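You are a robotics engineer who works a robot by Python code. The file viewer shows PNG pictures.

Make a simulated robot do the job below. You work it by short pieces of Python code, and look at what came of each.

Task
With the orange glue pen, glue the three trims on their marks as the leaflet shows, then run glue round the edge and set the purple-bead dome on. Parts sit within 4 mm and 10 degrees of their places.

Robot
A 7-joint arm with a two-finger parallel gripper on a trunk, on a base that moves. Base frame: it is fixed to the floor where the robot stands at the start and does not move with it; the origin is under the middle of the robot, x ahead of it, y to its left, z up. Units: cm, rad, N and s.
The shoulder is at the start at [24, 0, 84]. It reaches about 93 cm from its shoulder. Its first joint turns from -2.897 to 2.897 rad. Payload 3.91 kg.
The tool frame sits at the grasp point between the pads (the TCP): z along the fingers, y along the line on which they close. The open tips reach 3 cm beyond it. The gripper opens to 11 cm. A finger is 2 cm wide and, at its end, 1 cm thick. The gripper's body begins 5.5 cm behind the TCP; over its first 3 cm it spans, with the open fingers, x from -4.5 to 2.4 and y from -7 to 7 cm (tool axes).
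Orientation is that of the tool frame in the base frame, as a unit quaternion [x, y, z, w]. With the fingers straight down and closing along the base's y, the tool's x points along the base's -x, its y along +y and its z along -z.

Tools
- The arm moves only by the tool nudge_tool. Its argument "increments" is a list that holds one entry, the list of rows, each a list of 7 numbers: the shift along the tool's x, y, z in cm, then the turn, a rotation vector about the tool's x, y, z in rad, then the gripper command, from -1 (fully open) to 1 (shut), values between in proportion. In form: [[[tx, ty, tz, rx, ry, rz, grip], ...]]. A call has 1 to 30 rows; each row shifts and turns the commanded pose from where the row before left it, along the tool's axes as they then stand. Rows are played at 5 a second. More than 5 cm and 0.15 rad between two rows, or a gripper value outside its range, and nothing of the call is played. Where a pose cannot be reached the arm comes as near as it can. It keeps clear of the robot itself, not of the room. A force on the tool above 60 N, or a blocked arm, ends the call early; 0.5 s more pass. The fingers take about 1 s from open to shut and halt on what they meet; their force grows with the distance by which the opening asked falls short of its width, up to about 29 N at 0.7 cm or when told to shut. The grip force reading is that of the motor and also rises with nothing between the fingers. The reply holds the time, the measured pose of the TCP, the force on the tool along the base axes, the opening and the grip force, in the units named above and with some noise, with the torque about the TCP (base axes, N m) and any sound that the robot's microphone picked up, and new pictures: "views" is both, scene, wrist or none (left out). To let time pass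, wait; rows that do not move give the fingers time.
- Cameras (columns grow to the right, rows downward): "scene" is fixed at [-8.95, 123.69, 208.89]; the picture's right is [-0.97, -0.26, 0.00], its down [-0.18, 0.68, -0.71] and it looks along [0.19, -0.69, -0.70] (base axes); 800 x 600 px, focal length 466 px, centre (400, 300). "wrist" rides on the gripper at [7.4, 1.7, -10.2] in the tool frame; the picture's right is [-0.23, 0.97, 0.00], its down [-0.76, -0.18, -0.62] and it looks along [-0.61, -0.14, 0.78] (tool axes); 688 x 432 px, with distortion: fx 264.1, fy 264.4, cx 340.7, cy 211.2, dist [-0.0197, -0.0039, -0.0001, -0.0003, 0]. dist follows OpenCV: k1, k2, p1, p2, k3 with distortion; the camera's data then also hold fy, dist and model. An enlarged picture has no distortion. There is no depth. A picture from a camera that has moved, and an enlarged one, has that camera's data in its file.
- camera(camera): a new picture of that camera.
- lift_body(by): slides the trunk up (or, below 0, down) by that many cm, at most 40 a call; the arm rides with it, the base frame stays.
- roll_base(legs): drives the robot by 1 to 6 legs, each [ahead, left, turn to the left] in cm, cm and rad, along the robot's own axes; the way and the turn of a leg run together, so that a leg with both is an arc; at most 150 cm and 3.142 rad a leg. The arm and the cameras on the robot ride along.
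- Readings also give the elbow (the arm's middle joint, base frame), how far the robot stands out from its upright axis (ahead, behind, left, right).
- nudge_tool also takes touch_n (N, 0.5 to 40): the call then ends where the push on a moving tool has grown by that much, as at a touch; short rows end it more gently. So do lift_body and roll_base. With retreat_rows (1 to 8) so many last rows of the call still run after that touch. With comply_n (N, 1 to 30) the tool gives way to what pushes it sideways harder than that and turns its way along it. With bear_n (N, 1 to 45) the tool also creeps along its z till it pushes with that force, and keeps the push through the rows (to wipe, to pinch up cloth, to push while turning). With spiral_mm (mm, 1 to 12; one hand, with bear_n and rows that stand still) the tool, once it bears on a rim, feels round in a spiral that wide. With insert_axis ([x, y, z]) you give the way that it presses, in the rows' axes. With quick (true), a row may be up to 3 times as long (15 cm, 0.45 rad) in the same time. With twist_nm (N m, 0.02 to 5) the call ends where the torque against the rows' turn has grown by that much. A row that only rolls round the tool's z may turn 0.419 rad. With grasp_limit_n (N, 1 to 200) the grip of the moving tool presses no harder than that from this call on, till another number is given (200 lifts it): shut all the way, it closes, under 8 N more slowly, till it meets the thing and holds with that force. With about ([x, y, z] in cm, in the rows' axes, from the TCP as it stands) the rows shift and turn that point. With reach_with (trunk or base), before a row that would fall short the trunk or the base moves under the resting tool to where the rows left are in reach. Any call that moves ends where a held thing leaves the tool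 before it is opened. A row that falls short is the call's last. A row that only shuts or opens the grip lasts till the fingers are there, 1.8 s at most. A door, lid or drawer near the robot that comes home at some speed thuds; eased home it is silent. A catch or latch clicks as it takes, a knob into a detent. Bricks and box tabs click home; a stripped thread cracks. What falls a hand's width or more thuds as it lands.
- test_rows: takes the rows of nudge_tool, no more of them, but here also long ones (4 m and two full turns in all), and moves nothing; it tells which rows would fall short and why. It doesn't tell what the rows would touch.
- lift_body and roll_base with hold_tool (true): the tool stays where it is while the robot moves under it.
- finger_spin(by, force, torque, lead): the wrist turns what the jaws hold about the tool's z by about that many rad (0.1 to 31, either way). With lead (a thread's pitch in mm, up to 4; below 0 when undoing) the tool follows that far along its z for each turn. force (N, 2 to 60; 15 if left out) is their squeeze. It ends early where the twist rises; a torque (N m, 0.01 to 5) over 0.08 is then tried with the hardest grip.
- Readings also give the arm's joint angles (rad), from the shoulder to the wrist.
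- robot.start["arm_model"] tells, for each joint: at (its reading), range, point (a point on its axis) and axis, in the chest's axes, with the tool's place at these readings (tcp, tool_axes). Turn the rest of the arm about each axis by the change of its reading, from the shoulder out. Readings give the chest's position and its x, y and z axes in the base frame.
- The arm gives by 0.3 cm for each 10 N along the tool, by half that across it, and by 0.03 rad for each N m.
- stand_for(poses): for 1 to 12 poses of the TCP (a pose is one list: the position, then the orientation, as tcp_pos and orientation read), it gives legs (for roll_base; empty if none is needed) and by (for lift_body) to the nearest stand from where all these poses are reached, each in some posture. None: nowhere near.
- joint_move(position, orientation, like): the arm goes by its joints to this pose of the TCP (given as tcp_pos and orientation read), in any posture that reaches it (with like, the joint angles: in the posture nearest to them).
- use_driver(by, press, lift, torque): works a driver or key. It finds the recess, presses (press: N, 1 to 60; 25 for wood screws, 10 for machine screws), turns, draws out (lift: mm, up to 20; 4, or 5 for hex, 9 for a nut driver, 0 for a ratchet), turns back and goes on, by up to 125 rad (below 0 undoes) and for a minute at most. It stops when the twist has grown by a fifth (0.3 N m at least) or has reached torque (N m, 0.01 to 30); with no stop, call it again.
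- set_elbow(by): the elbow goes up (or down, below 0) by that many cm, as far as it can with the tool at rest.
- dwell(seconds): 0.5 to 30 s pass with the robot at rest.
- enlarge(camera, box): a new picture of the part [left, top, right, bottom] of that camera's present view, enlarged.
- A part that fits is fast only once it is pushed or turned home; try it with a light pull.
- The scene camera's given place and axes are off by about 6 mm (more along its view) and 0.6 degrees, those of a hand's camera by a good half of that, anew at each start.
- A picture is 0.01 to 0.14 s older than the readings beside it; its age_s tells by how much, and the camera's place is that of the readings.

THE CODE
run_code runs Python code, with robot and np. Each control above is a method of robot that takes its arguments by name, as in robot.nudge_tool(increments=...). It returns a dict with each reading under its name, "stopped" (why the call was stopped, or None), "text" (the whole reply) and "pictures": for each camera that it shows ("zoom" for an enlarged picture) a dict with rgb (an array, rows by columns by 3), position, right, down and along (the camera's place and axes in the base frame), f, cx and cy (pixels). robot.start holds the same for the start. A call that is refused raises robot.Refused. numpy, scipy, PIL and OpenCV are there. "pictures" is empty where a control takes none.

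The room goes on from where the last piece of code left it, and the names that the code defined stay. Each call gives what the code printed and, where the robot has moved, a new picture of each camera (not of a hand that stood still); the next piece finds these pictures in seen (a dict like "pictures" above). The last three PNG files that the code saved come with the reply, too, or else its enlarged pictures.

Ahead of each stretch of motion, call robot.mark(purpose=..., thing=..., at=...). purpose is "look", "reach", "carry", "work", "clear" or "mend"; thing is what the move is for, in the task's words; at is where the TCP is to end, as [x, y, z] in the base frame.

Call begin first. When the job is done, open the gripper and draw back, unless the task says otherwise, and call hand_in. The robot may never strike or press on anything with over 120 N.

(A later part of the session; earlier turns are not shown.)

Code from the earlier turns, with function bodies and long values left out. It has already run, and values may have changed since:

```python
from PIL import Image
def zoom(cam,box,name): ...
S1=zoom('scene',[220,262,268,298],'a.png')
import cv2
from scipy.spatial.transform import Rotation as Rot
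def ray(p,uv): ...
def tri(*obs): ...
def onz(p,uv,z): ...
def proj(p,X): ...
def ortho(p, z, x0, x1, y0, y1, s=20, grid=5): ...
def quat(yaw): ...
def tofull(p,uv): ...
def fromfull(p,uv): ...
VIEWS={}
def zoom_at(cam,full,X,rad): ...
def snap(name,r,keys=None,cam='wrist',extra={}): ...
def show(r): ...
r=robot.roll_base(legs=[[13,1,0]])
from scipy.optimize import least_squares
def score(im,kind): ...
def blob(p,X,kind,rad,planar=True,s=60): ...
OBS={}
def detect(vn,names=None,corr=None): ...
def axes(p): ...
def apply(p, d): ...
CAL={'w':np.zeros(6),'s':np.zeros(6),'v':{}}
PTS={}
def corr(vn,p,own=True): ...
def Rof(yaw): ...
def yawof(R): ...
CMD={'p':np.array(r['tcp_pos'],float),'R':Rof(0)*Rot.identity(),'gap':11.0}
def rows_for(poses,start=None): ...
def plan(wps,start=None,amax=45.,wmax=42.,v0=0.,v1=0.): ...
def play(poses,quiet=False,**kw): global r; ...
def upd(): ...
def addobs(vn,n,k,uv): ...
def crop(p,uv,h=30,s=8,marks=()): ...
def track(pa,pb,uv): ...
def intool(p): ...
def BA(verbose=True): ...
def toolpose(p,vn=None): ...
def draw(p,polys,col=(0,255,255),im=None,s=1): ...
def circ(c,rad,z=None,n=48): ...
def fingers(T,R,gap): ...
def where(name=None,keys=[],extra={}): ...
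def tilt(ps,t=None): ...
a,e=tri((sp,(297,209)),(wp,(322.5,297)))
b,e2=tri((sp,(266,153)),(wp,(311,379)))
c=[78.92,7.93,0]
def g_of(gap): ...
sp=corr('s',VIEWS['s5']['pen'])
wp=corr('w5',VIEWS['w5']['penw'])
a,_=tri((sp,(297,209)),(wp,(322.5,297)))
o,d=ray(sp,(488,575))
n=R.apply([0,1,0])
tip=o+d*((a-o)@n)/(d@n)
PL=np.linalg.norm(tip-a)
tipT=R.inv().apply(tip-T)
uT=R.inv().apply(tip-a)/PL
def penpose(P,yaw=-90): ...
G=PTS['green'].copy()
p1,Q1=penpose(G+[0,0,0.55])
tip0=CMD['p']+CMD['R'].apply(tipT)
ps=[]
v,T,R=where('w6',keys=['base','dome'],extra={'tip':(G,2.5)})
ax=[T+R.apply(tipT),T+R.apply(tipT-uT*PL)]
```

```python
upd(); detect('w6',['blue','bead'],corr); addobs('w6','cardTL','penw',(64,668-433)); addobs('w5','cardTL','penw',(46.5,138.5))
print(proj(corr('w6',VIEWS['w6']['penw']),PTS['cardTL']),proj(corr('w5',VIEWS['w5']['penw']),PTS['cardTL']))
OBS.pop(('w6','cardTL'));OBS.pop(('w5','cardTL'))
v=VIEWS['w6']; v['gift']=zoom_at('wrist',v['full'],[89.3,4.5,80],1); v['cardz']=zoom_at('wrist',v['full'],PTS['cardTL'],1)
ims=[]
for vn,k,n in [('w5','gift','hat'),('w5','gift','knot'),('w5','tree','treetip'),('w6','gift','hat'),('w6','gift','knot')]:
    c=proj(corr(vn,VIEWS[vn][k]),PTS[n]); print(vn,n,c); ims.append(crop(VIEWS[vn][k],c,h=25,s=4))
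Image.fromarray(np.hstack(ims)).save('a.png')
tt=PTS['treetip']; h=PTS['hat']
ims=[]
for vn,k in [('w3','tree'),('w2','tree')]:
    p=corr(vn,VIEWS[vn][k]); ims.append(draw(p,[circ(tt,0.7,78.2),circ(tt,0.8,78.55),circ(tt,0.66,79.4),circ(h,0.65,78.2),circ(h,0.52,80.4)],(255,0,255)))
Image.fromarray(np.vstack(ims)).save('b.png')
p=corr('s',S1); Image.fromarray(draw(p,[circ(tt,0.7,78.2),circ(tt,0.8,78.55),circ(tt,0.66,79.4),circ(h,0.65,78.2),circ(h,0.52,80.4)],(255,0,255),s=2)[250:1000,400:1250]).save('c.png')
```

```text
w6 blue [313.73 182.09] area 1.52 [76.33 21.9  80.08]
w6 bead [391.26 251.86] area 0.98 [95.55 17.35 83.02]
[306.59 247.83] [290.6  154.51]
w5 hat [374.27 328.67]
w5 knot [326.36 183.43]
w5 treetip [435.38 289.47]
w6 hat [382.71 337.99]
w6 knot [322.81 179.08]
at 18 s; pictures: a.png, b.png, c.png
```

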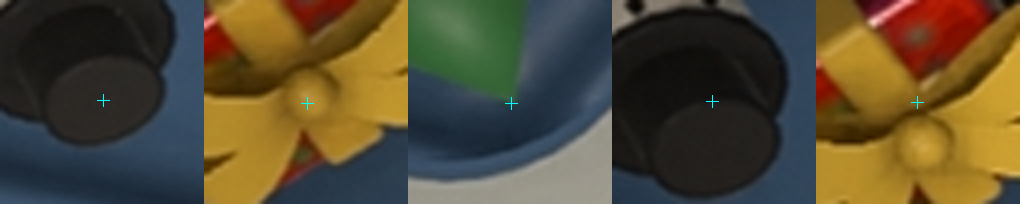

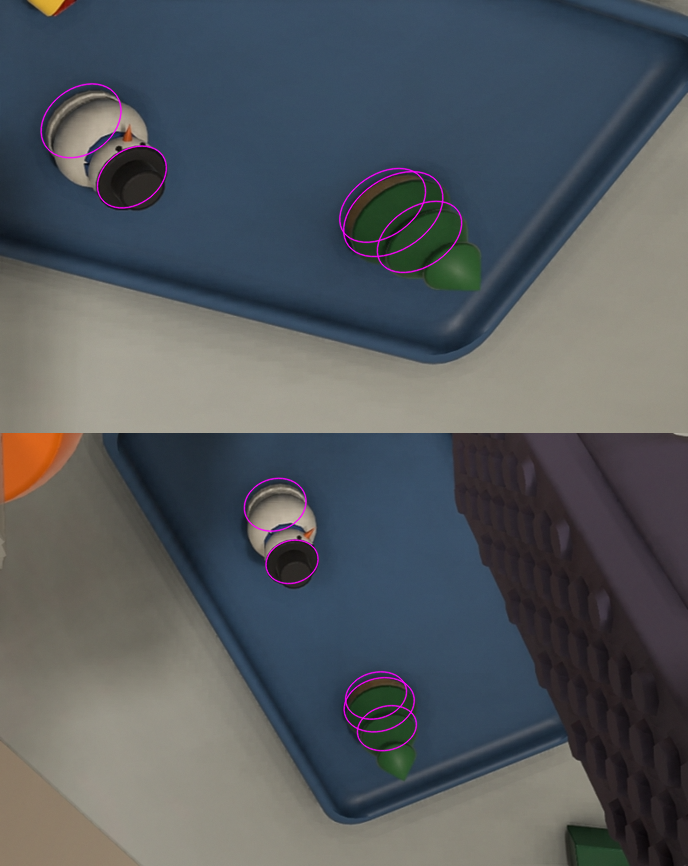

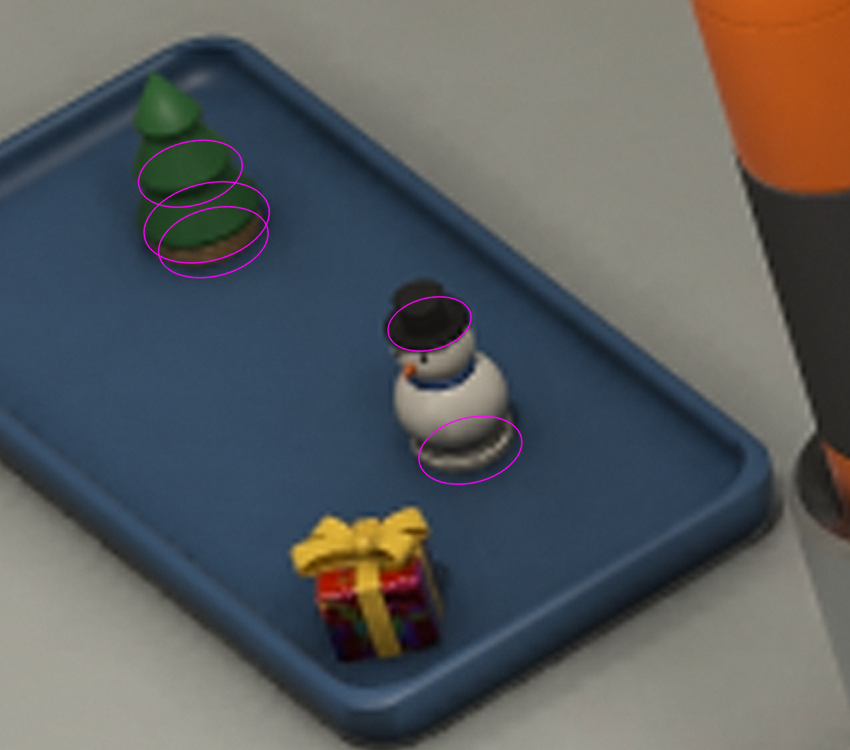

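```python
def fromcrop(c,px,py,i,h=25,s=4):
    w=(2*h+1)*s; return (round(c[0])-h+((px-i*w)+.5)/s-.5, round(c[1])-h+(py+.5)/s-.5)
cs=[(374.27,328.67),(326.36,183.43),(435.38,289.47),(382.71,337.99),(322.81,179.08)]
for i,((vn,k,n),px) in enumerate(zip([('w5','gift','hat'),('w5','gift','knot'),('w5','tree','treetip'),('w6','gift','hat'),('w6','gift','knot')],[(103,99),(309,95),(514,97),(716,149),(924,143)])):
    addobs(vn,n,k,fromcrop(cs[i],*px,i))
BA(False); print({k:PTS[k] for k in['green','blue','red','hat','knot','treetip','nose','cardTL','bead','stickbase']}); print(CAL)
T,R=toolpose(VIEWS['w6']['full'],'w6'); print('w6 tcp',T,T-CMD['p'],'tip',T+R.apply(tipT))
def box(c,z0,z1,hw,ang):
    a=np.radians(ang+45+90*np.arange(5)); P=np.stack([c[0]+hw*2**.5*np.cos(a),c[1]+hw*2**.5*np.sin(a)],1)
    return [np.c_[P,np.full(5,z)] for z in(z0,z1)]+[np.array([[*q,z0],[*q,z1]]) for q in P[:4]]
def over(p,X,polys,h=70,s=3):
    c=proj(p,X); im=draw(p,polys,(0,255,255),s=s); im=cv2.copyMakeBorder(im,h*s,h*s,h*s,h*s,cv2.BORDER_CONSTANT); u,w=int(c[0]*s),int(c[1]*s)
    return im[w:w+2*h*s,u:u+2*h*s]
FL=78.5; k=PTS['knot']; tt=PTS['treetip']; h=PTS['hat']
bx=box(k,FL,FL+1.1,0.6,34)
Image.fromarray(np.hstack([over(corr(vn,VIEWS[vn][kk]),[k[0],k[1],79.2],bx,h=80,s=2) for vn,kk in[('w1','gift'),('w2','gift'),('w3','gift'),('s0','S1')]])).save('a.png')
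tr=[circ(tt,0.68,FL),circ(tt,0.8,FL+0.3)]
Image.fromarray(np.hstack([over(corr(vn,VIEWS[vn][kk]),[tt[0],tt[1],79.5],tr,h=80,s=2) for vn,kk in[('w1','tree'),('w2','tree'),('w3','tree'),('s0','S1')]])).save('b.png')
sn=[circ(h,0.62,FL),circ(h,0.68,FL+0.8)]
Image.fromarray(np.hstack([over(corr(vn,VIEWS[vn][kk]),[h[0],h[1],79.5],sn,h=80,s=2) for vn,kk in[('w1','gift'),('w2','gift'),('w3','gift'),('s0','S1')]])).save('c.png')
```

```text
{'green': array([77.97, 20.25, 80.08]), 'blue': array([76.27, 22.11, 80.08]), 'red': array([75.51, 19.71, 80.08]), 'hat': array([89.81,  2.62, 80.88]), 'knot': array([89.05,  6.03, 79.86]), 'treetip': array([95.07, -0.21, 81.17]), 'nose': array([89.83,  3.39, 80.15]), 'cardTL': array([75.03, 14.09, 77.97]), 'bead': array([95.49, 17.59, 83.02]), 'stickbase': array([78.86,  7.92, 93.75])}
{'w': array([ 0.38, -0.45,  0.63,  0.  , -0.  ,  0.  ]), 's': array([ 0.  ,  0.18,  0.71, -0.  , -0.  ,  0.01]), 'v': {'w0': array([-0.04, -0.01,  0.03,  0.  , -0.  ,  0.  ]), 'w0b': array([-0.01,  0.05,  0.01, -0.  ,  0.  ,  0.  ]), 'w1': array([-0.01,  0.06,  0.01, -0.  , -0.  ,  0.  ]), 'w2': array([-0.01,  0.05,  0.1 ,  0.  , -0.  ,  0.  ]), 'w3': array([-0.09,  0.04, -0.01, -0.  ,  0.  ,  0.  ]), 'w4': array([ 0.01, -0.01,  0.  ,  0.  , -0.  ,  0.  ]), 'w5': array([-0.02, -0.04,  0.03, -0.  , -0.  , -0.  ]), 'w6': array([-0.08, -0.1 , -0.14,  0.  , -0.  , -0.  ])}}
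w6 tcp [78.04 19.63 95.91] [ 0.09 -0.11 -0.06] tip [78.   20.19 80.57]
at 18 s; pictures: a.png, b.png, c.png
```

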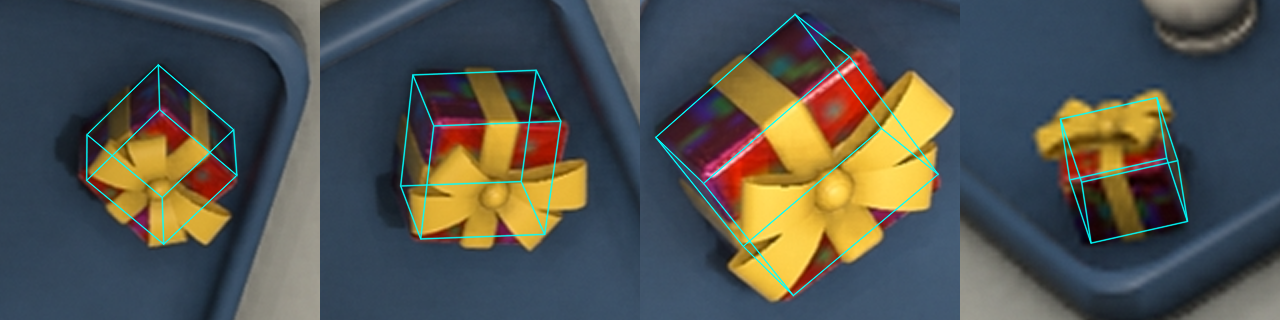

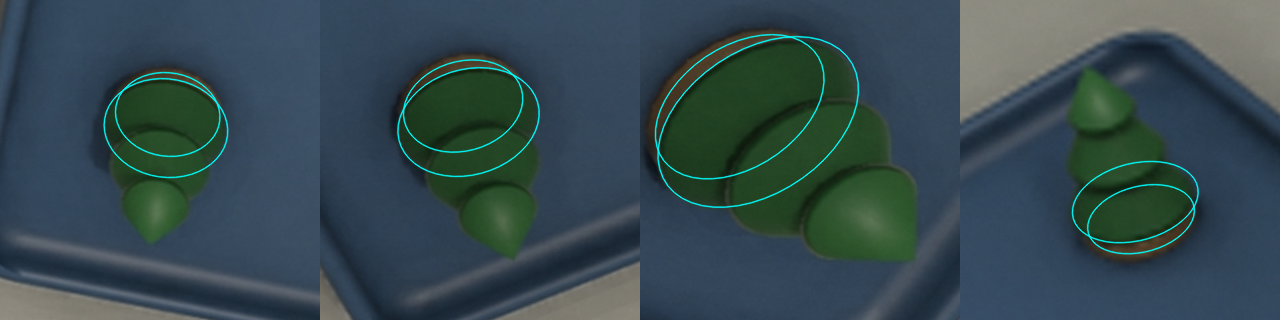

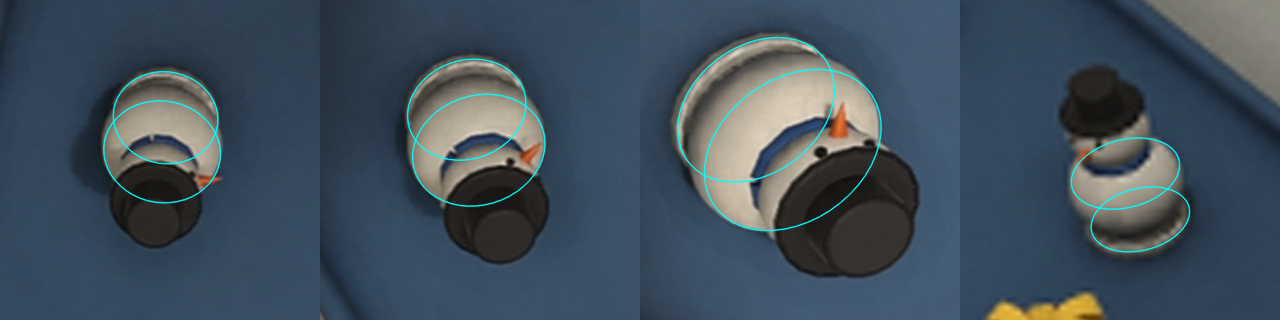

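```python
FL=78.47
def foot(c,yaw,gap,z,dx=0):
    R=Rof(yaw);T=np.array([c[0],c[1],z+3])+R.apply([dx,0,0]); return [f for f in fingers(T,R,gap) if len(f)==5][::2]
def ortho2(p,z,x0,x1,y0,y1,s,polys):
    im=ortho(p,z,x0,x1,y0,y1,s=s,grid=1)
    for P in polys:
        uv=np.stack([(y1-P[:,1])*s,(x1-P[:,0])*s],1); cv2.polylines(im,[np.round(uv*16).astype(np.int32)],False,(255,0,255),1,cv2.LINE_AA,4)
    return im
pl=foot(tt,-117,2.6,79)+foot(h,-112,2.6,79)+foot(k,-56,2.2,79,0)
ims=[ortho2(corr(vn,VIEWS[vn][kk]),78.9,85,101,-5,8.5,40,pl) for vn,kk in[('w1','tray'),('w3','tray'),('s0','S1')]]
Image.fromarray(np.hstack(ims)).save('a.png')
sb=corr('s',VIEWS['s6']['tip']); print(proj(sb,T+R.apply(tipT)))
```

```text
[344.47 334.34]
at 18 s; pictures: a.png
```

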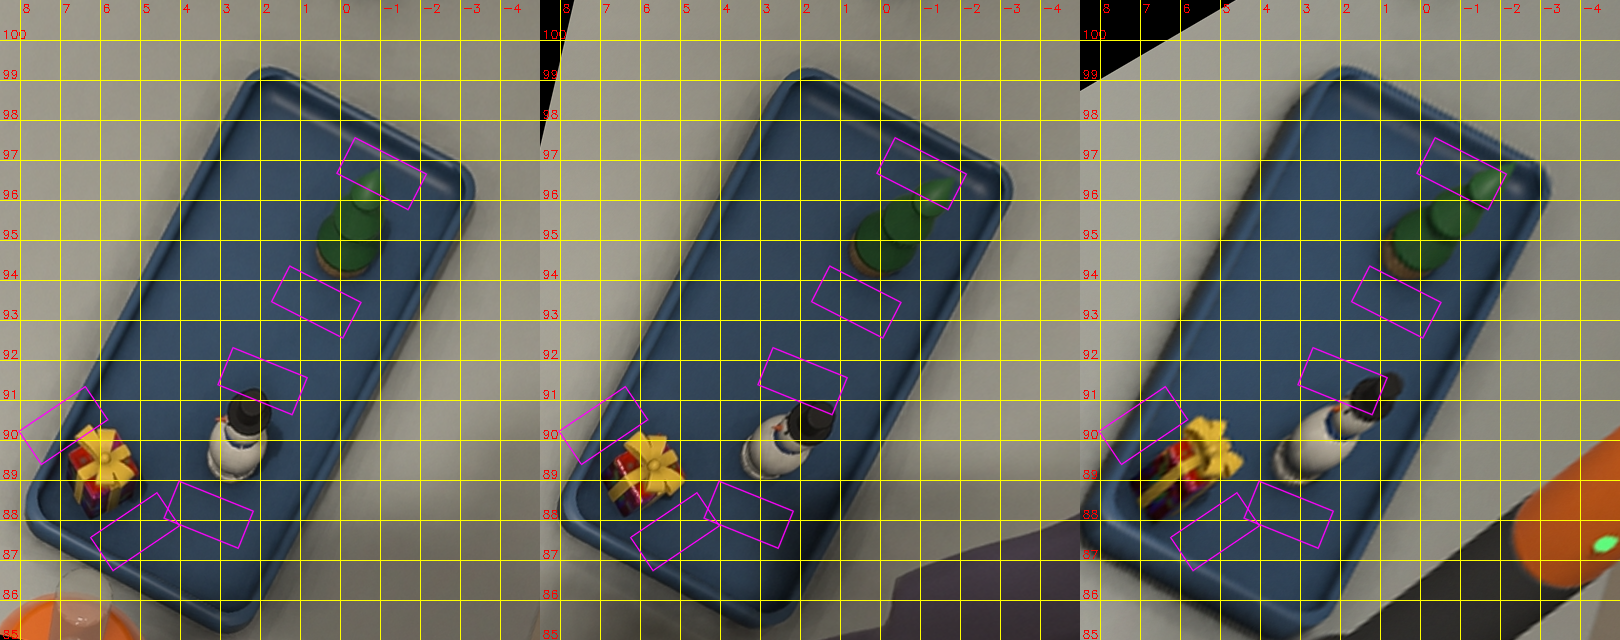

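```python
q=robot.dwell(seconds=19); print(q['time_s'],q['tcp_pos'],q['force'])
a=zoom('scene',[234,297,274,327],None); print('change',np.abs(cv2.GaussianBlur(a['rgb'],(0,0),3).astype(int)-cv2.GaussianBlur(VIEWS['s6']['tip']['rgb'],(0,0),3)).max())
Image.fromarray(a['rgb']).save('a.png')
def pnp(vn,names):
    """refine one wrist view's pose from known points; returns the tool pose"""
    ob=[(VIEWS[vn][OBS[vn,n][0]],OBS[vn,n][1],PTS[n]) for n in names if (vn,n) in OBS]
    f=lambda d: np.concatenate([(proj(apply(p,CAL['w']+d),X)-uv)/1.0 for p,uv,X in ob]+[d/np.array([.1]*3+[.002]*3)])
    CAL['v'][vn]=least_squares(f,np.zeros(6),loss='soft_l1',f_scale=2.0).x
    return toolpose(VIEWS[vn]['full'],vn)
G=PTS['green'].copy(); STAND=np.array([78.86,7.92,93.75-PL])
print(STAND)
```

```text
36.7 [77.91, 19.71, 95.95] [0.3, -0.1, -0.6]
change 11
[78.86  7.92 79.2 ]
at 37 s; pictures: scene, wrist, a.png
```

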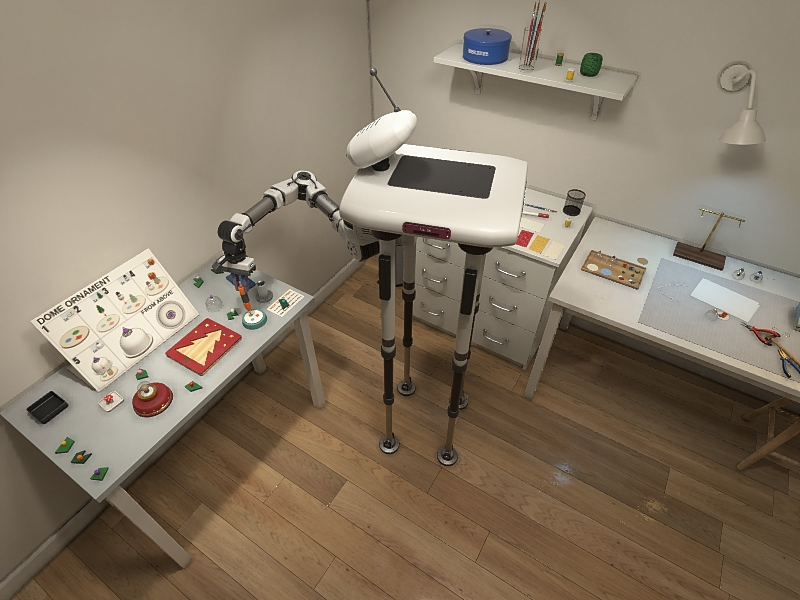

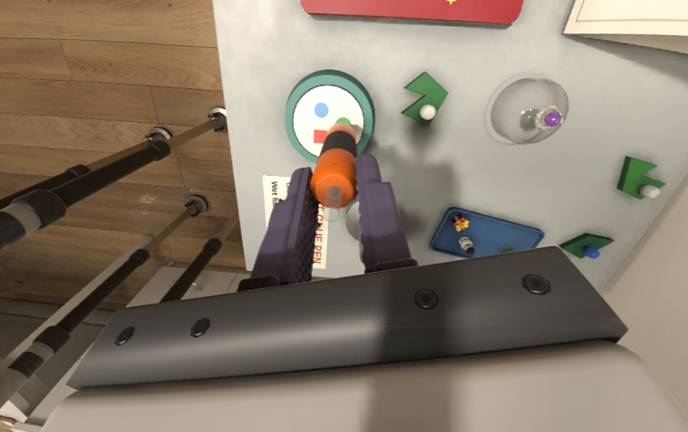

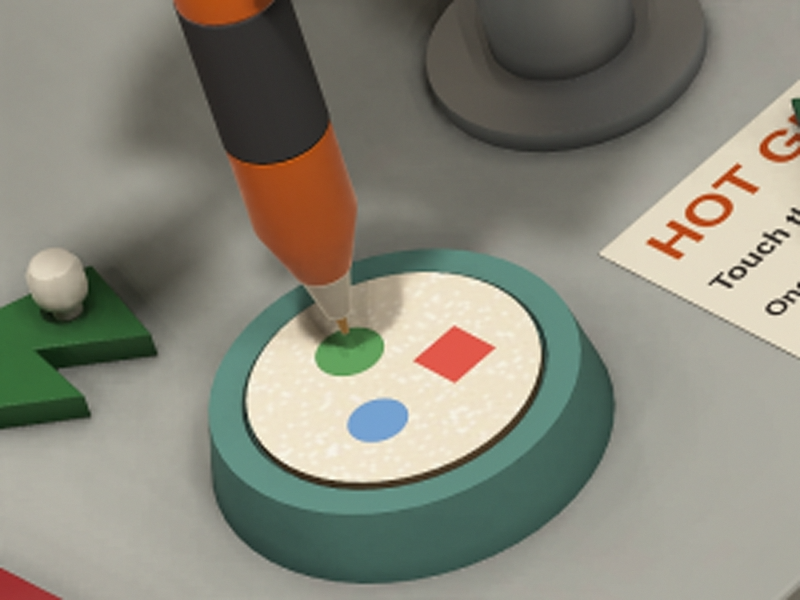

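```python
p0=CMD['p'].copy(); Q=CMD['R']
dz=[0.22,0.31,0.39,0.47,0.55,0.63,0.71,0.79]
ps=[(p0+[0,0,-d],Q,0.0) for d in dz]
pe=ps[-1][0]; D=STAND-G
rel=[(0,0),(0,0.9),(0.06,3.2),(0.25,5.6),(0.53,6.7),(0.8,6.7),(0.96,6.5),(1,6.3)]
ps+=[(pe+[D[0]*s,D[1]*s,z],Q,0.0) for s,z in rel]
robot.mark(purpose='work',thing='dab of glue on the green mark',at=[float(x) for x in p0+[0,0,-0.5]])
t0=r['time_s']
play(ps,touch_n=1.5,retreat_rows=8); print(r['text'])
v,T,R=where('w7',keys=['base','card'],extra={'gift':([89.3,4.5,80],1),'tree':([93.5,0.5,80],1),'cardz':(PTS['cardTL'],1)})
v['penw']=robot.enlarge(camera='wrist',box=[250,90,430,210])['pictures']['zoom']
VIEWS['s7']={'pen':zoom('scene',[228,252,300,306],None),'base':zoom('scene',[234,302,274,332],None)}
ax=[T+R.apply(tipT),T+R.apply(tipT-uT*PL)]; print(ax)
Image.fromarray(draw(corr('s',VIEWS['s7']['pen']),[[STAND+[0,0,6],STAND+[0,0,7.1],STAND+[0,0,7.1+PL]]])).save('a.png');Image.fromarray(VIEWS['s7']['base']['rgb']).save('b.png');Image.fromarray(draw(corr('w7',v['penw']),[ax,circ(STAND,1.7,85.25)])).save('c.png')
```

```text
t 40.8 rows 16 tcp [78.72, 7.38, 101.64] err [-0.13 -0.03  0.15] mrad [-4.  4. -1.] F [-0.6, 1.2, -1.0] gap 2.24 28.9 elbow [59.74, -26.05, 115.94] stopped None
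time_s: 40.8
tcp_pos: [78.72, 7.38, 101.64]
orientation: [0.705, 0.704, 0.054, -0.057]
force: [-0.6, 1.2, -1.0]
moment: [-0.01, 0.0, 0.02]
finger_gap: 2.24
finger_force: 28.9
joint angles: [0.97, 1.772, -1.312, 2.025, -1.201, 1.569, -0.461]
elbow: [59.74, -26.05, 115.94]
joints allow a turn about the tool's z of: [3.665, -2.618]
a touch in row 9; it went on from row 10
trunk travel left (down, up): [-59.4, 8.8]
robot x, y, heading: [13.07, 0.96, 0.006]
stands out: [71.3, 34.0, 34.0, 34.0]
chest position: [27.12, 1.05, 107.93]
chest axes: [[1.0, 0.0022, -0.0001], [-0.0022, 1.0, 0.0], [0.0001, 0.0, 1.0]]
   cam-tcp [ 78.73   7.26 101.58] err [-0.12 -0.15  0.09] mrad [-2.1  2.5 -3.1] age 0.038
[array([78.69,  7.8 , 86.23]), array([ 78.73,   7.83, 100.79])]
at 41 s; pictures: scene, wrist, a.png, b.png, c.png
```

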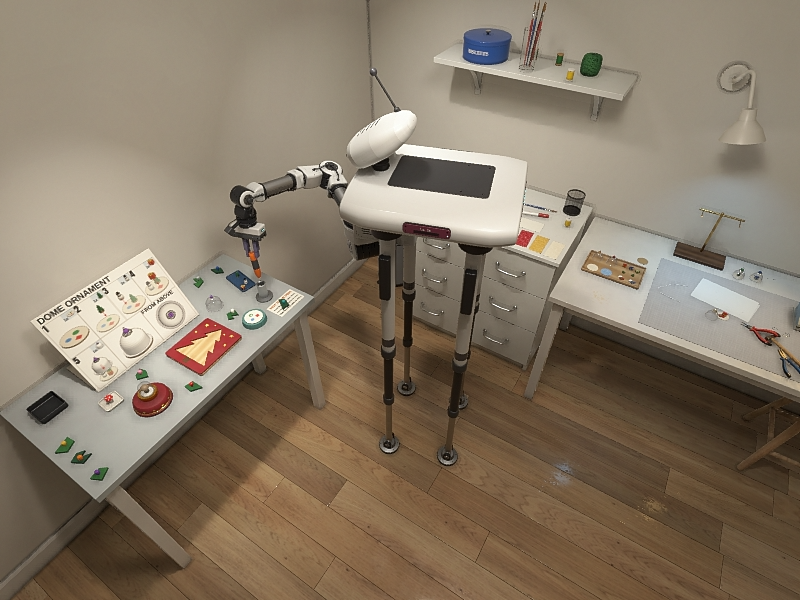

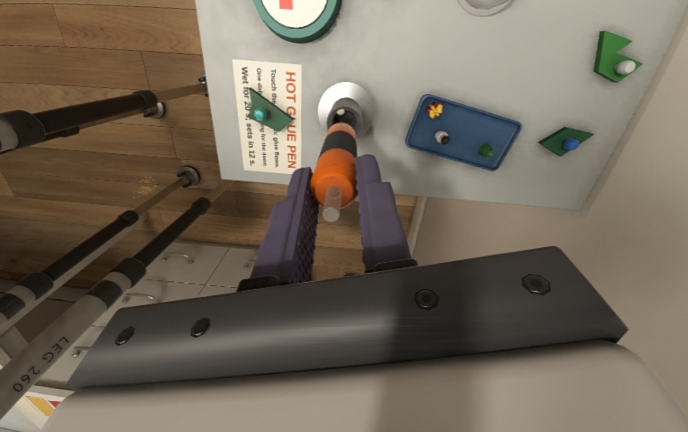

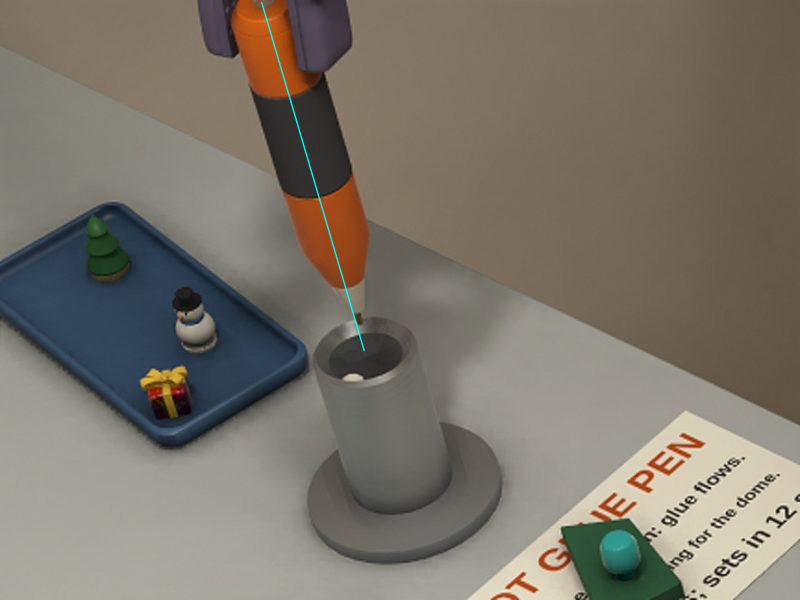

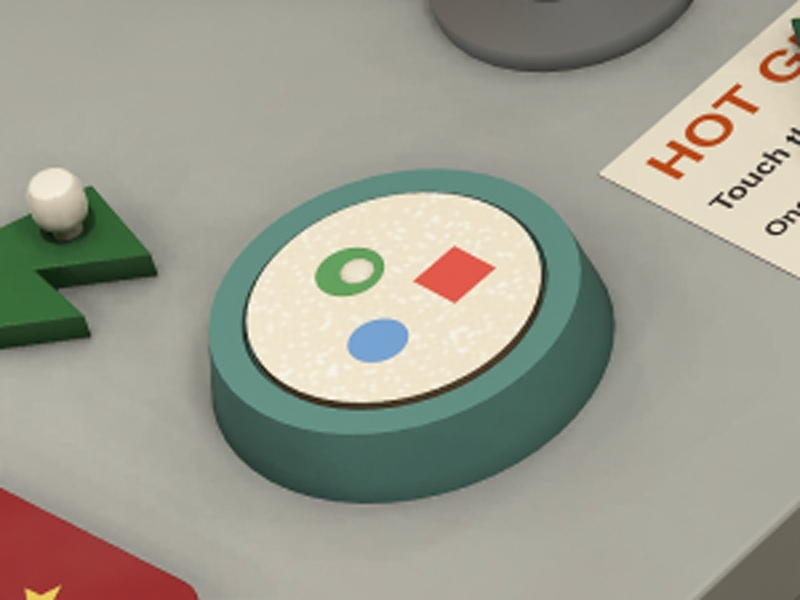

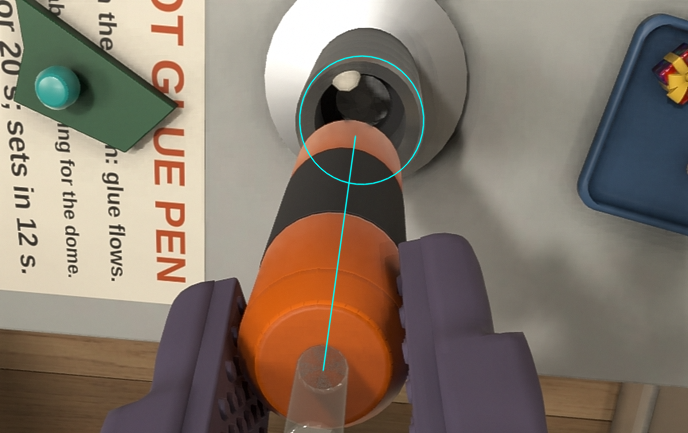

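```python
TD=38.0
CMD['p']=np.array([78.72,7.32,101.61]); Q=CMD['R']; p0=CMD['p'].copy()
c=np.array([0.15,0.08,0])
ps=[(p0+c*s+[0,0,-d],Q,0.0) for s,d in [(0.7,0.6),(1,2.2),(1,4.0),(1,5.5),(1,6.5),(1,6.9)]]
robot.mark(purpose='carry',thing='orange glue pen into its stand',at=[float(x) for x in ps[-1][0]])
play(ps); print(r['moment'],'glue age',r['time_s']-TD)
v,T,R=where('w8',keys=[],extra={'gift':([89.3,4.5,80],1),'tree':([93.5,0.5,80],1)})
sp=zoom('scene',[234,256,302,307],None); print(proj(corr('s',sp),PTS['stickbase']))
Image.fromarray(draw(corr('s',sp),[circ(STAND,1.25,86.4),circ(STAND,1.25,90.6)],(255,0,255))).save('a.png')
```

```text
t 42.4 rows 6 tcp [78.85, 7.68, 94.67] err [-0.02  0.28 -0.04] mrad [-4.  4. -2.] F [-0.2, -0.3, 1.5] gap 2.24 28.4 elbow [60.14, -26.5, 112.69] stopped None
[-0.13, 0.05, -0.02] glue age 4.399999999999999
   cam-tcp [79.    7.38 94.76] err [ 0.13 -0.02  0.05] mrad [-4.6  3.7 -1.9] age 0.038
[256.93 127.95]
at 42 s; pictures: scene, wrist, a.png
```

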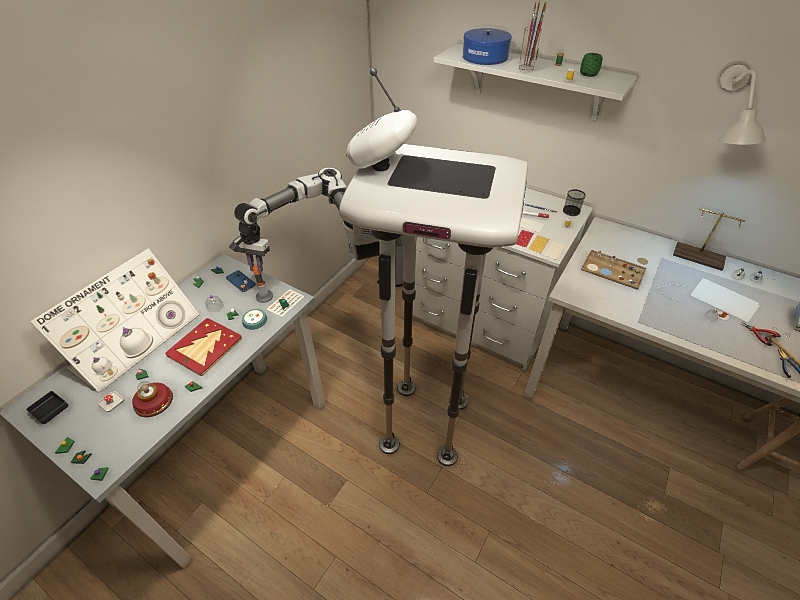

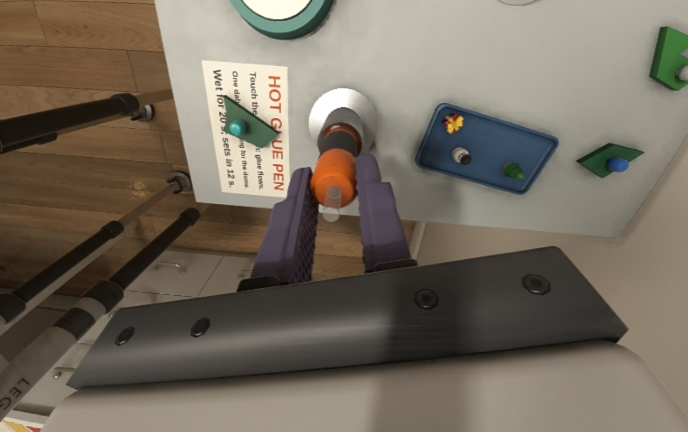

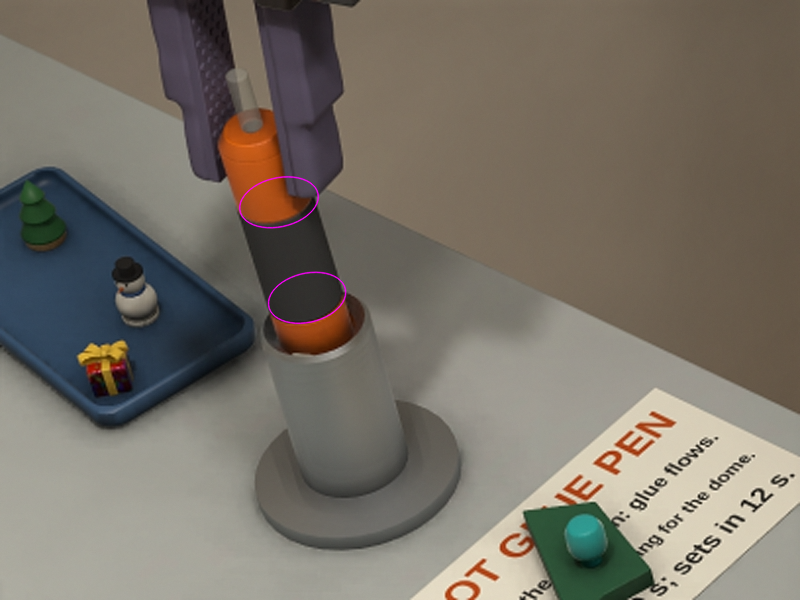

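```python
_plan=plan
def plan(wps,start=None,**kw):
    """as before, but the opening changes in steps, at the start of each leg"""
    if start is None: start=(CMD['p'],yawof(CMD['R']),CMD['gap'])
    w2=[(w[0],w[1],i+1,w[3],w[4]) for i,w in enumerate(wps)]
    ps=_plan(w2,(start[0],start[1],0),**kw)
    return [(p,Q,wps[int(np.clip(np.ceil(s-1e-6)-1,0,len(wps)-1))][2]) for p,Q,s in ps]
def boxdist(P,lo,hi): return np.linalg.norm(np.maximum(np.maximum(np.array(lo)-P,P-np.array(hi)),0),axis=-1)
def clear_pen(ps,gapmin=0):
    zs=np.arange(79,96.01,0.25); P=np.c_[np.full_like(zs,STAND[0]),np.full_like(zs,STAND[1]),zs]; rad=np.where(zs<85.3,1.75,np.where(zs<93.3,1.25,np.where(zs<93.8,1.0,0.35)))
    out=[];prev=(CMD['p'],CMD['R'])
    for p,Q,g in ps:
        m=9e9
        for s in(0.33,0.66,1):
            pp=prev[0]+(p-prev[0])*s; L=Q.inv().apply(P-pp); g2=max(g,gapmin)/2
            d=np.min([boxdist(L,[-1,g2,-5.5],[1,g2+1.6,3]),boxdist(L,[-1,-g2-1.6,-5.5],[1,-g2,3]),boxdist(L,[-4.5,-7,-8.5],[2.4,7,-5.5]),boxdist(L,[-5,-7,-22],[4.5,7,-8.5]),boxdist(L,[4,-0.5,-15],[10.2,4,-9])],0)-rad
            m=min(m,d.min())
        out.append(m);prev=(p,Q)
    return np.array(out)
def blendtilt(ps,n):
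    dR=Rof(yawof(CMD['R'])).inv()*CMD['R']; w=dR.as_rotvec()
    return [(p,Q*Rot.from_rotvec(w*max(0,1-(i+1)/n)),g) for i,(p,Q,g) in enumerate(ps)]
def chk(ps):
    a=np.array(rows_for(ps)); print(len(ps),'rows; max step',np.linalg.norm(a[:,:3],axis=1).max().round(2),np.linalg.norm(a[:,3:6],axis=1).max().round(3))
CMD['p']=np.array([78.92,7.46,94.71])
TREE=PTS['treetip'][:2].copy()
ps=blendtilt(plan([([79.1,2.2,95.5],-92,4.6,2.2,20),([89.5,0.6,93.5],-108,4.6,4,24),([*TREE,87.5],-117,2.4,2,22),([*TREE,83.7],-117,2.4,0,12)],amax=55),5)
ps=[(CMD['p'],CMD['R'],4.6)]+ps
chk(ps); print(clear_pen(ps)); print([g for _,_,g in ps]); t=robot.test_rows(increments=[rows_for(ps)])['text']; print(t)
assert clear_pen(ps).min()>0.6 and 'every row' in t
robot.mark(purpose='reach',thing='tree trim',at=[*map(float,TREE),81.6])
play(ps); print('glue age',r['time_s']-TD)
v,T,R=where('w9',keys=[],extra={'gift':([89.3,4.5,80],2.5),'tree':([*TREE,80],2.5)})
VIEWS['s9']={'tray':zoom('scene',[214,256,262,292],None)}
tr=[circ(tt,0.72,FL),circ(tt,0.8,FL+0.3),[[*TREE,FL],[*TREE,81.17]]]
Image.fromarray(np.vstack([draw(corr('w9',v['tree']),tr),v['gift']['rgb']])).save('a.png');Image.fromarray(draw(corr('s',VIEWS['s9']['tray']),fingers(CMD['p'],CMD['R'],2.4))).save('b.png')
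for n,k in[('treetip','tree'),('hat','gift'),('knot','gift')]: print(n,proj(corr('w9',v[k]),PTS[n]))
```

```text
10 rows; max step 4.46 0.118
[0.99 0.95 1.11 2.45 3.14 4.14 6.29 8.27 9.71 9.88]
[4.6, 4.6, 4.6, 4.6, 4.6, 2.4, 2.4, 2.4, 2.4, 2.4]
every row is in reach
t 45.2 rows 10 tcp [94.93, -0.21, 83.6] err [-0.14  0.   -0.1 ] mrad [-4.  2. -1.] F [-0.6, -0.3, 0.8] gap 2.39 0.1 elbow [65.79, -20.97, 108.99] stopped None
glue age 7.200000000000003
   cam-tcp [95.11 -0.4  83.55] err [ 0.04 -0.19 -0.15] mrad [-2.6  5.1 -1.2] age 0.021
treetip [307.32 307.17]
hat [429.95 378.5 ]
knot [157.15 168.25]
at 45 s; pictures: scene, wrist, a.png, b.png
```

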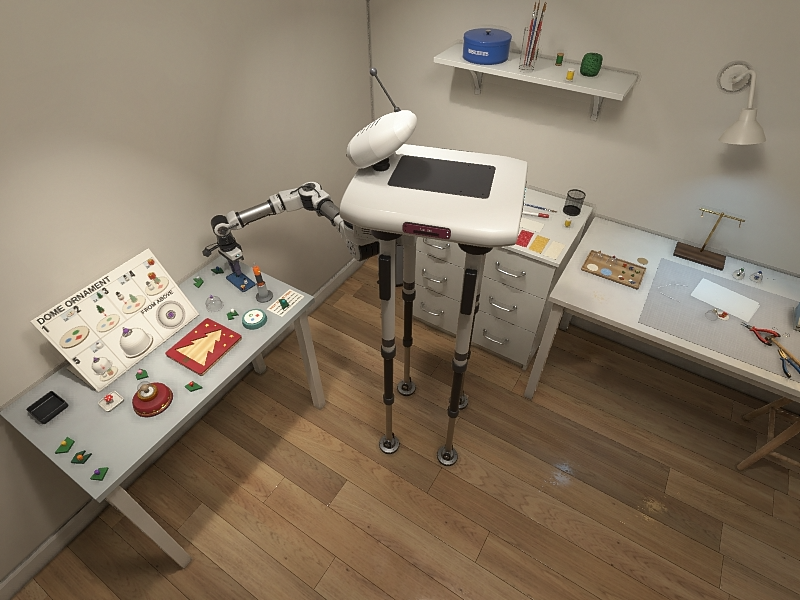

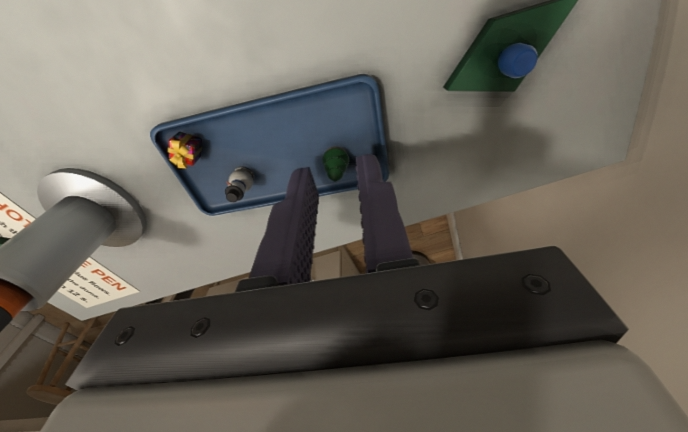

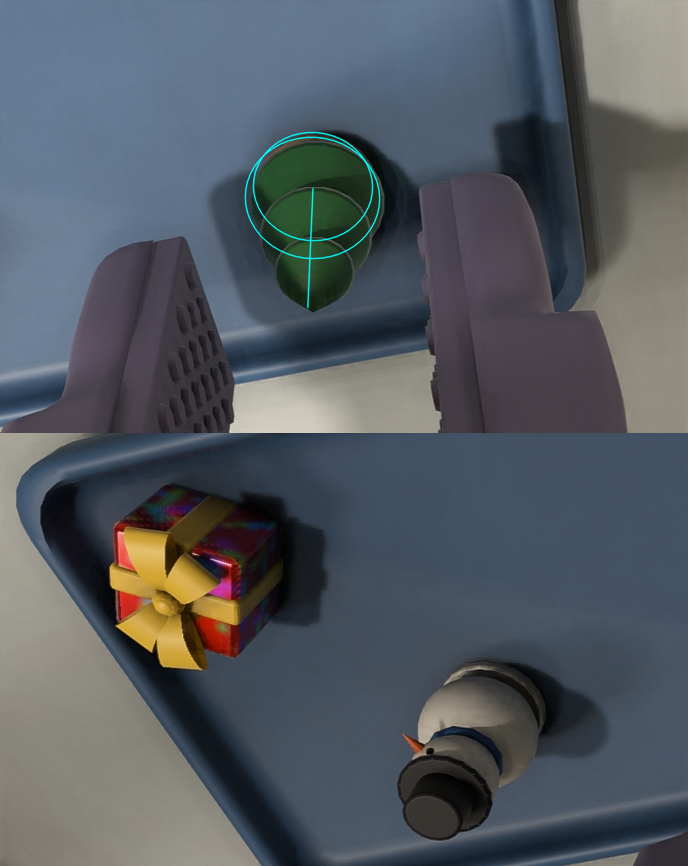

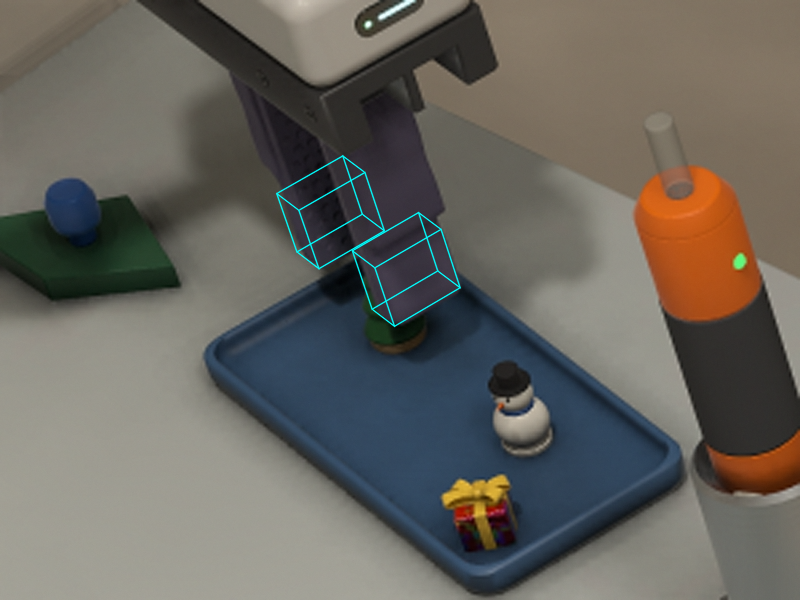

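```python
addobs('w9','treetip','tree',(312,312.5));addobs('w9','hat','gift',(433,384));addobs('w9','knot','gift',(166,170));addobs('w9','nose','gift',(402,301))
SIGP=0.1; BA(False); print({k:PTS[k] for k in['green','hat','knot','treetip','nose','cardTL']},CAL['w'][:3])
FL=78.47+(PTS['knot'][2]-79.86); print('floor',FL)
T,R=toolpose(VIEWS['w9']['full'],'w9'); tipc=T+R.apply([0,0,3]); print(T,T-CMD['p'],'finger tip centre',tipc,'tree in tool',R.inv().apply(PTS['treetip']-T))
tgt=np.array([*PTS['treetip'][:2],FL+0.2]); d=tgt-tipc; print('move',d)
assert np.abs(d[:2]).max()<0.4 and -2.4<d[2]<-1.5
p0=CMD['p'].copy();Q=CMD['R']
ps=[(p0+[d[0]*a,d[1]*a,d[2]*b],Q,2.4) for a,b in[(0.8,0.35),(1,0.8),(1,1)]]; ps+=[(ps[-1][0],Q,2.4),(ps[-1][0],Q,1.2)]
play(ps); print('glue age',r['time_s']-TD)
v,T,R=where('w10',keys=[],extra={'gift':([89.3,4.5,80],2.5),'tree':([*TREE,79.5],2.0)})
Image.fromarray(np.vstack([v['tree']['rgb'],v['gift']['rgb']])).save('a.png')
for n,k in[('treetip','tree'),('hat','gift'),('knot','gift')]: print(n,proj(corr('w10',v[k]),PTS[n]))
```

```text
{'green': array([77.97, 20.26, 80.09]), 'hat': array([89.81,  2.62, 80.93]), 'knot': array([89.07,  6.01, 79.85]), 'treetip': array([95.07, -0.21, 81.21]), 'nose': array([89.86,  3.38, 80.15]), 'cardTL': array([75.04, 14.09, 77.97])} [ 0.37 -0.45  0.6 ]
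floor 78.46318749546228
[95.09 -0.36 83.52] [ 0.02 -0.15 -0.18] finger tip centre [95.07 -0.36 80.52] tree in tool [ 0.13 -0.07  2.31]
move [-0.    0.15 -1.85]
t 47.0 rows 5 tcp [95.17, 0.02, 81.7] err [ 0.11  0.08 -0.15] mrad [-6.  1. -1.] F [0.0, 0.3, 0.1] gap 1.45 11.0 elbow [65.92, -20.78, 108.25] stopped None
glue age 9.0
   cam-tcp [95.24 -0.03 81.75] err [ 0.17  0.03 -0.09] mrad [-3.6  2.7 -1.8] age 0.021
treetip [299.25 382.85]
hat [429.84 385.08]
knot [157.52 174.39]
at 47 s; pictures: scene, wrist, a.png
```

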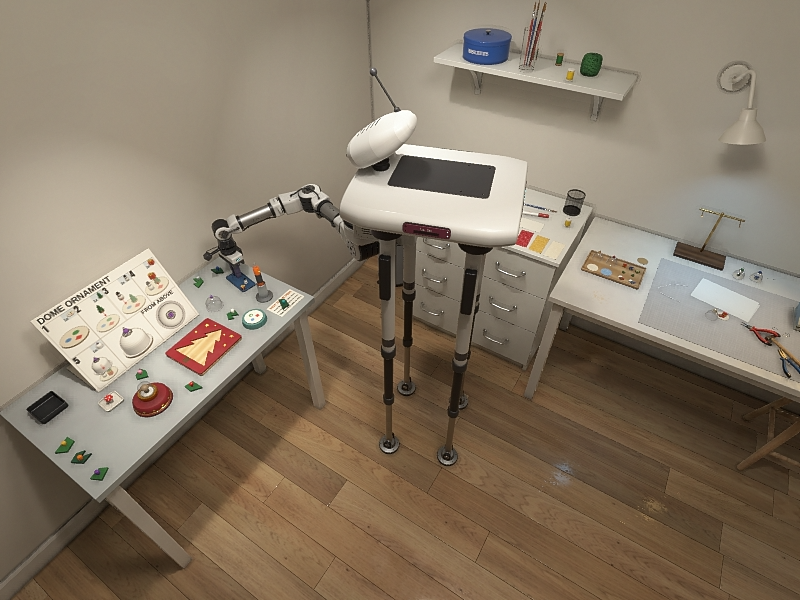

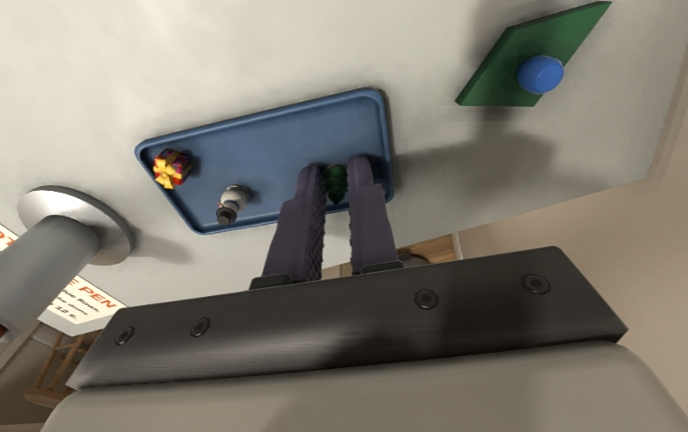

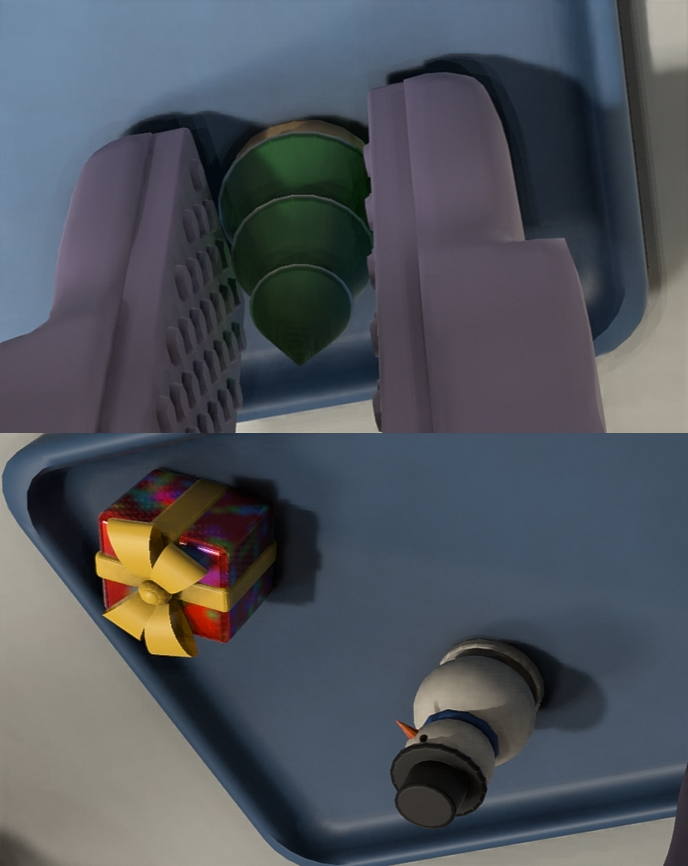

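```python
addobs('w10','hat','gift',(424,804-433));addobs('w10','knot','gift',(151,591-433));addobs('w10','nose','gift',(396,720-433))
T,R=pnp('w10',['hat','knot','nose']); print(T,T-CMD['p'])
p=corr('w10',VIEWS['w10']['tree']); tipw=onz(p,(301,366),PTS['treetip'][2]); print('tree tip now',tipw,'tool',R.inv().apply(tipw-T))
H_TREE=PTS['treetip'][2]-FL
objT=R.inv().apply(np.array([tipw[0],tipw[1],FL])-T); print('foot in tool',objT)
Image.fromarray(draw(p,[circ(tipw,0.72,FL),circ(tipw,0.8,FL+0.3)])).save('c.png')
# bring the summed command into line with what the cameras have measured
CMD['p']=CMD['p']+np.array([0.05,-0.03,-0.13])
G=PTS['green'].copy(); hov=G+[0,0,0.8]-Rof(-90).apply(objT); p0=CMD['p'].copy()
ps=plan([(p0+[0,0,5.5],-117,1.2,3,20),([89.5,14,90.3],-105,1.2,5,24),([hov[0]+0.6,hov[1],88.2],-90,1.2,3,22),(hov,-90,1.2,0,12)],amax=55)
chk(ps); print(clear_pen(ps)); t=robot.test_rows(increments=[rows_for(ps)])['text']; print(t)
assert clear_pen(ps).min()>1.2 and 'every row' in t
robot.mark(purpose='carry',thing='tree trim onto the green mark',at=[float(x) for x in hov-[0,0,0.8]])
play(ps); print('glue age',r['time_s']-TD)
v,T,R=where('w11',keys=['base'],extra={'tree':(G+[0,0,1.8],2.0)})
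VIEWS['s11']={'base':zoom('scene',[230,292,278,328],None)}
upd(); detect('w11',['blue','red'],corr)
Image.fromarray(np.vstack([v['tree']['rgb'],v['base']['rgb']])).save('a.png');Image.fromarray(draw(corr('s',VIEWS['s11']['base']),fingers(CMD['p'],CMD['R'],1.45))).save('b.png')
```

```text
[95.15 -0.17 81.79] [ 0.08 -0.1  -0.05]
tree tip now [95.08 -0.25 81.21] tool [-0.11 -0.02  0.59]
foot in tool [-0.09 -0.01  3.33]
11 rows; max step 4.48 0.084
[9.6  9.75 8.17 5.35 3.21 2.62 2.82 3.99 5.31 6.16 6.18]
every row is in reach
t 49.7 rows 11 tcp [77.98, 20.65, 84.23] err [-0.01  0.3   0.01] mrad [-3.  6. -3.] F [0.0, 0.4, -0.1] gap 1.45 11.4 elbow [69.85, -14.22, 109.43] stopped None
glue age 11.700000000000003
   cam-tcp [77.99 20.34 84.18] err [ 0.01 -0.01 -0.04] mrad [-2.   3.3 -4.5] age 0.038
w11 blue [304.75 183.91] area 1.53 [76.2  22.01 80.08]
w11 red [290.42 269.93] area 0.62 [75.04 19.79 80.09]
at 50 s; pictures: scene, wrist, c.png, a.png, b.png
```

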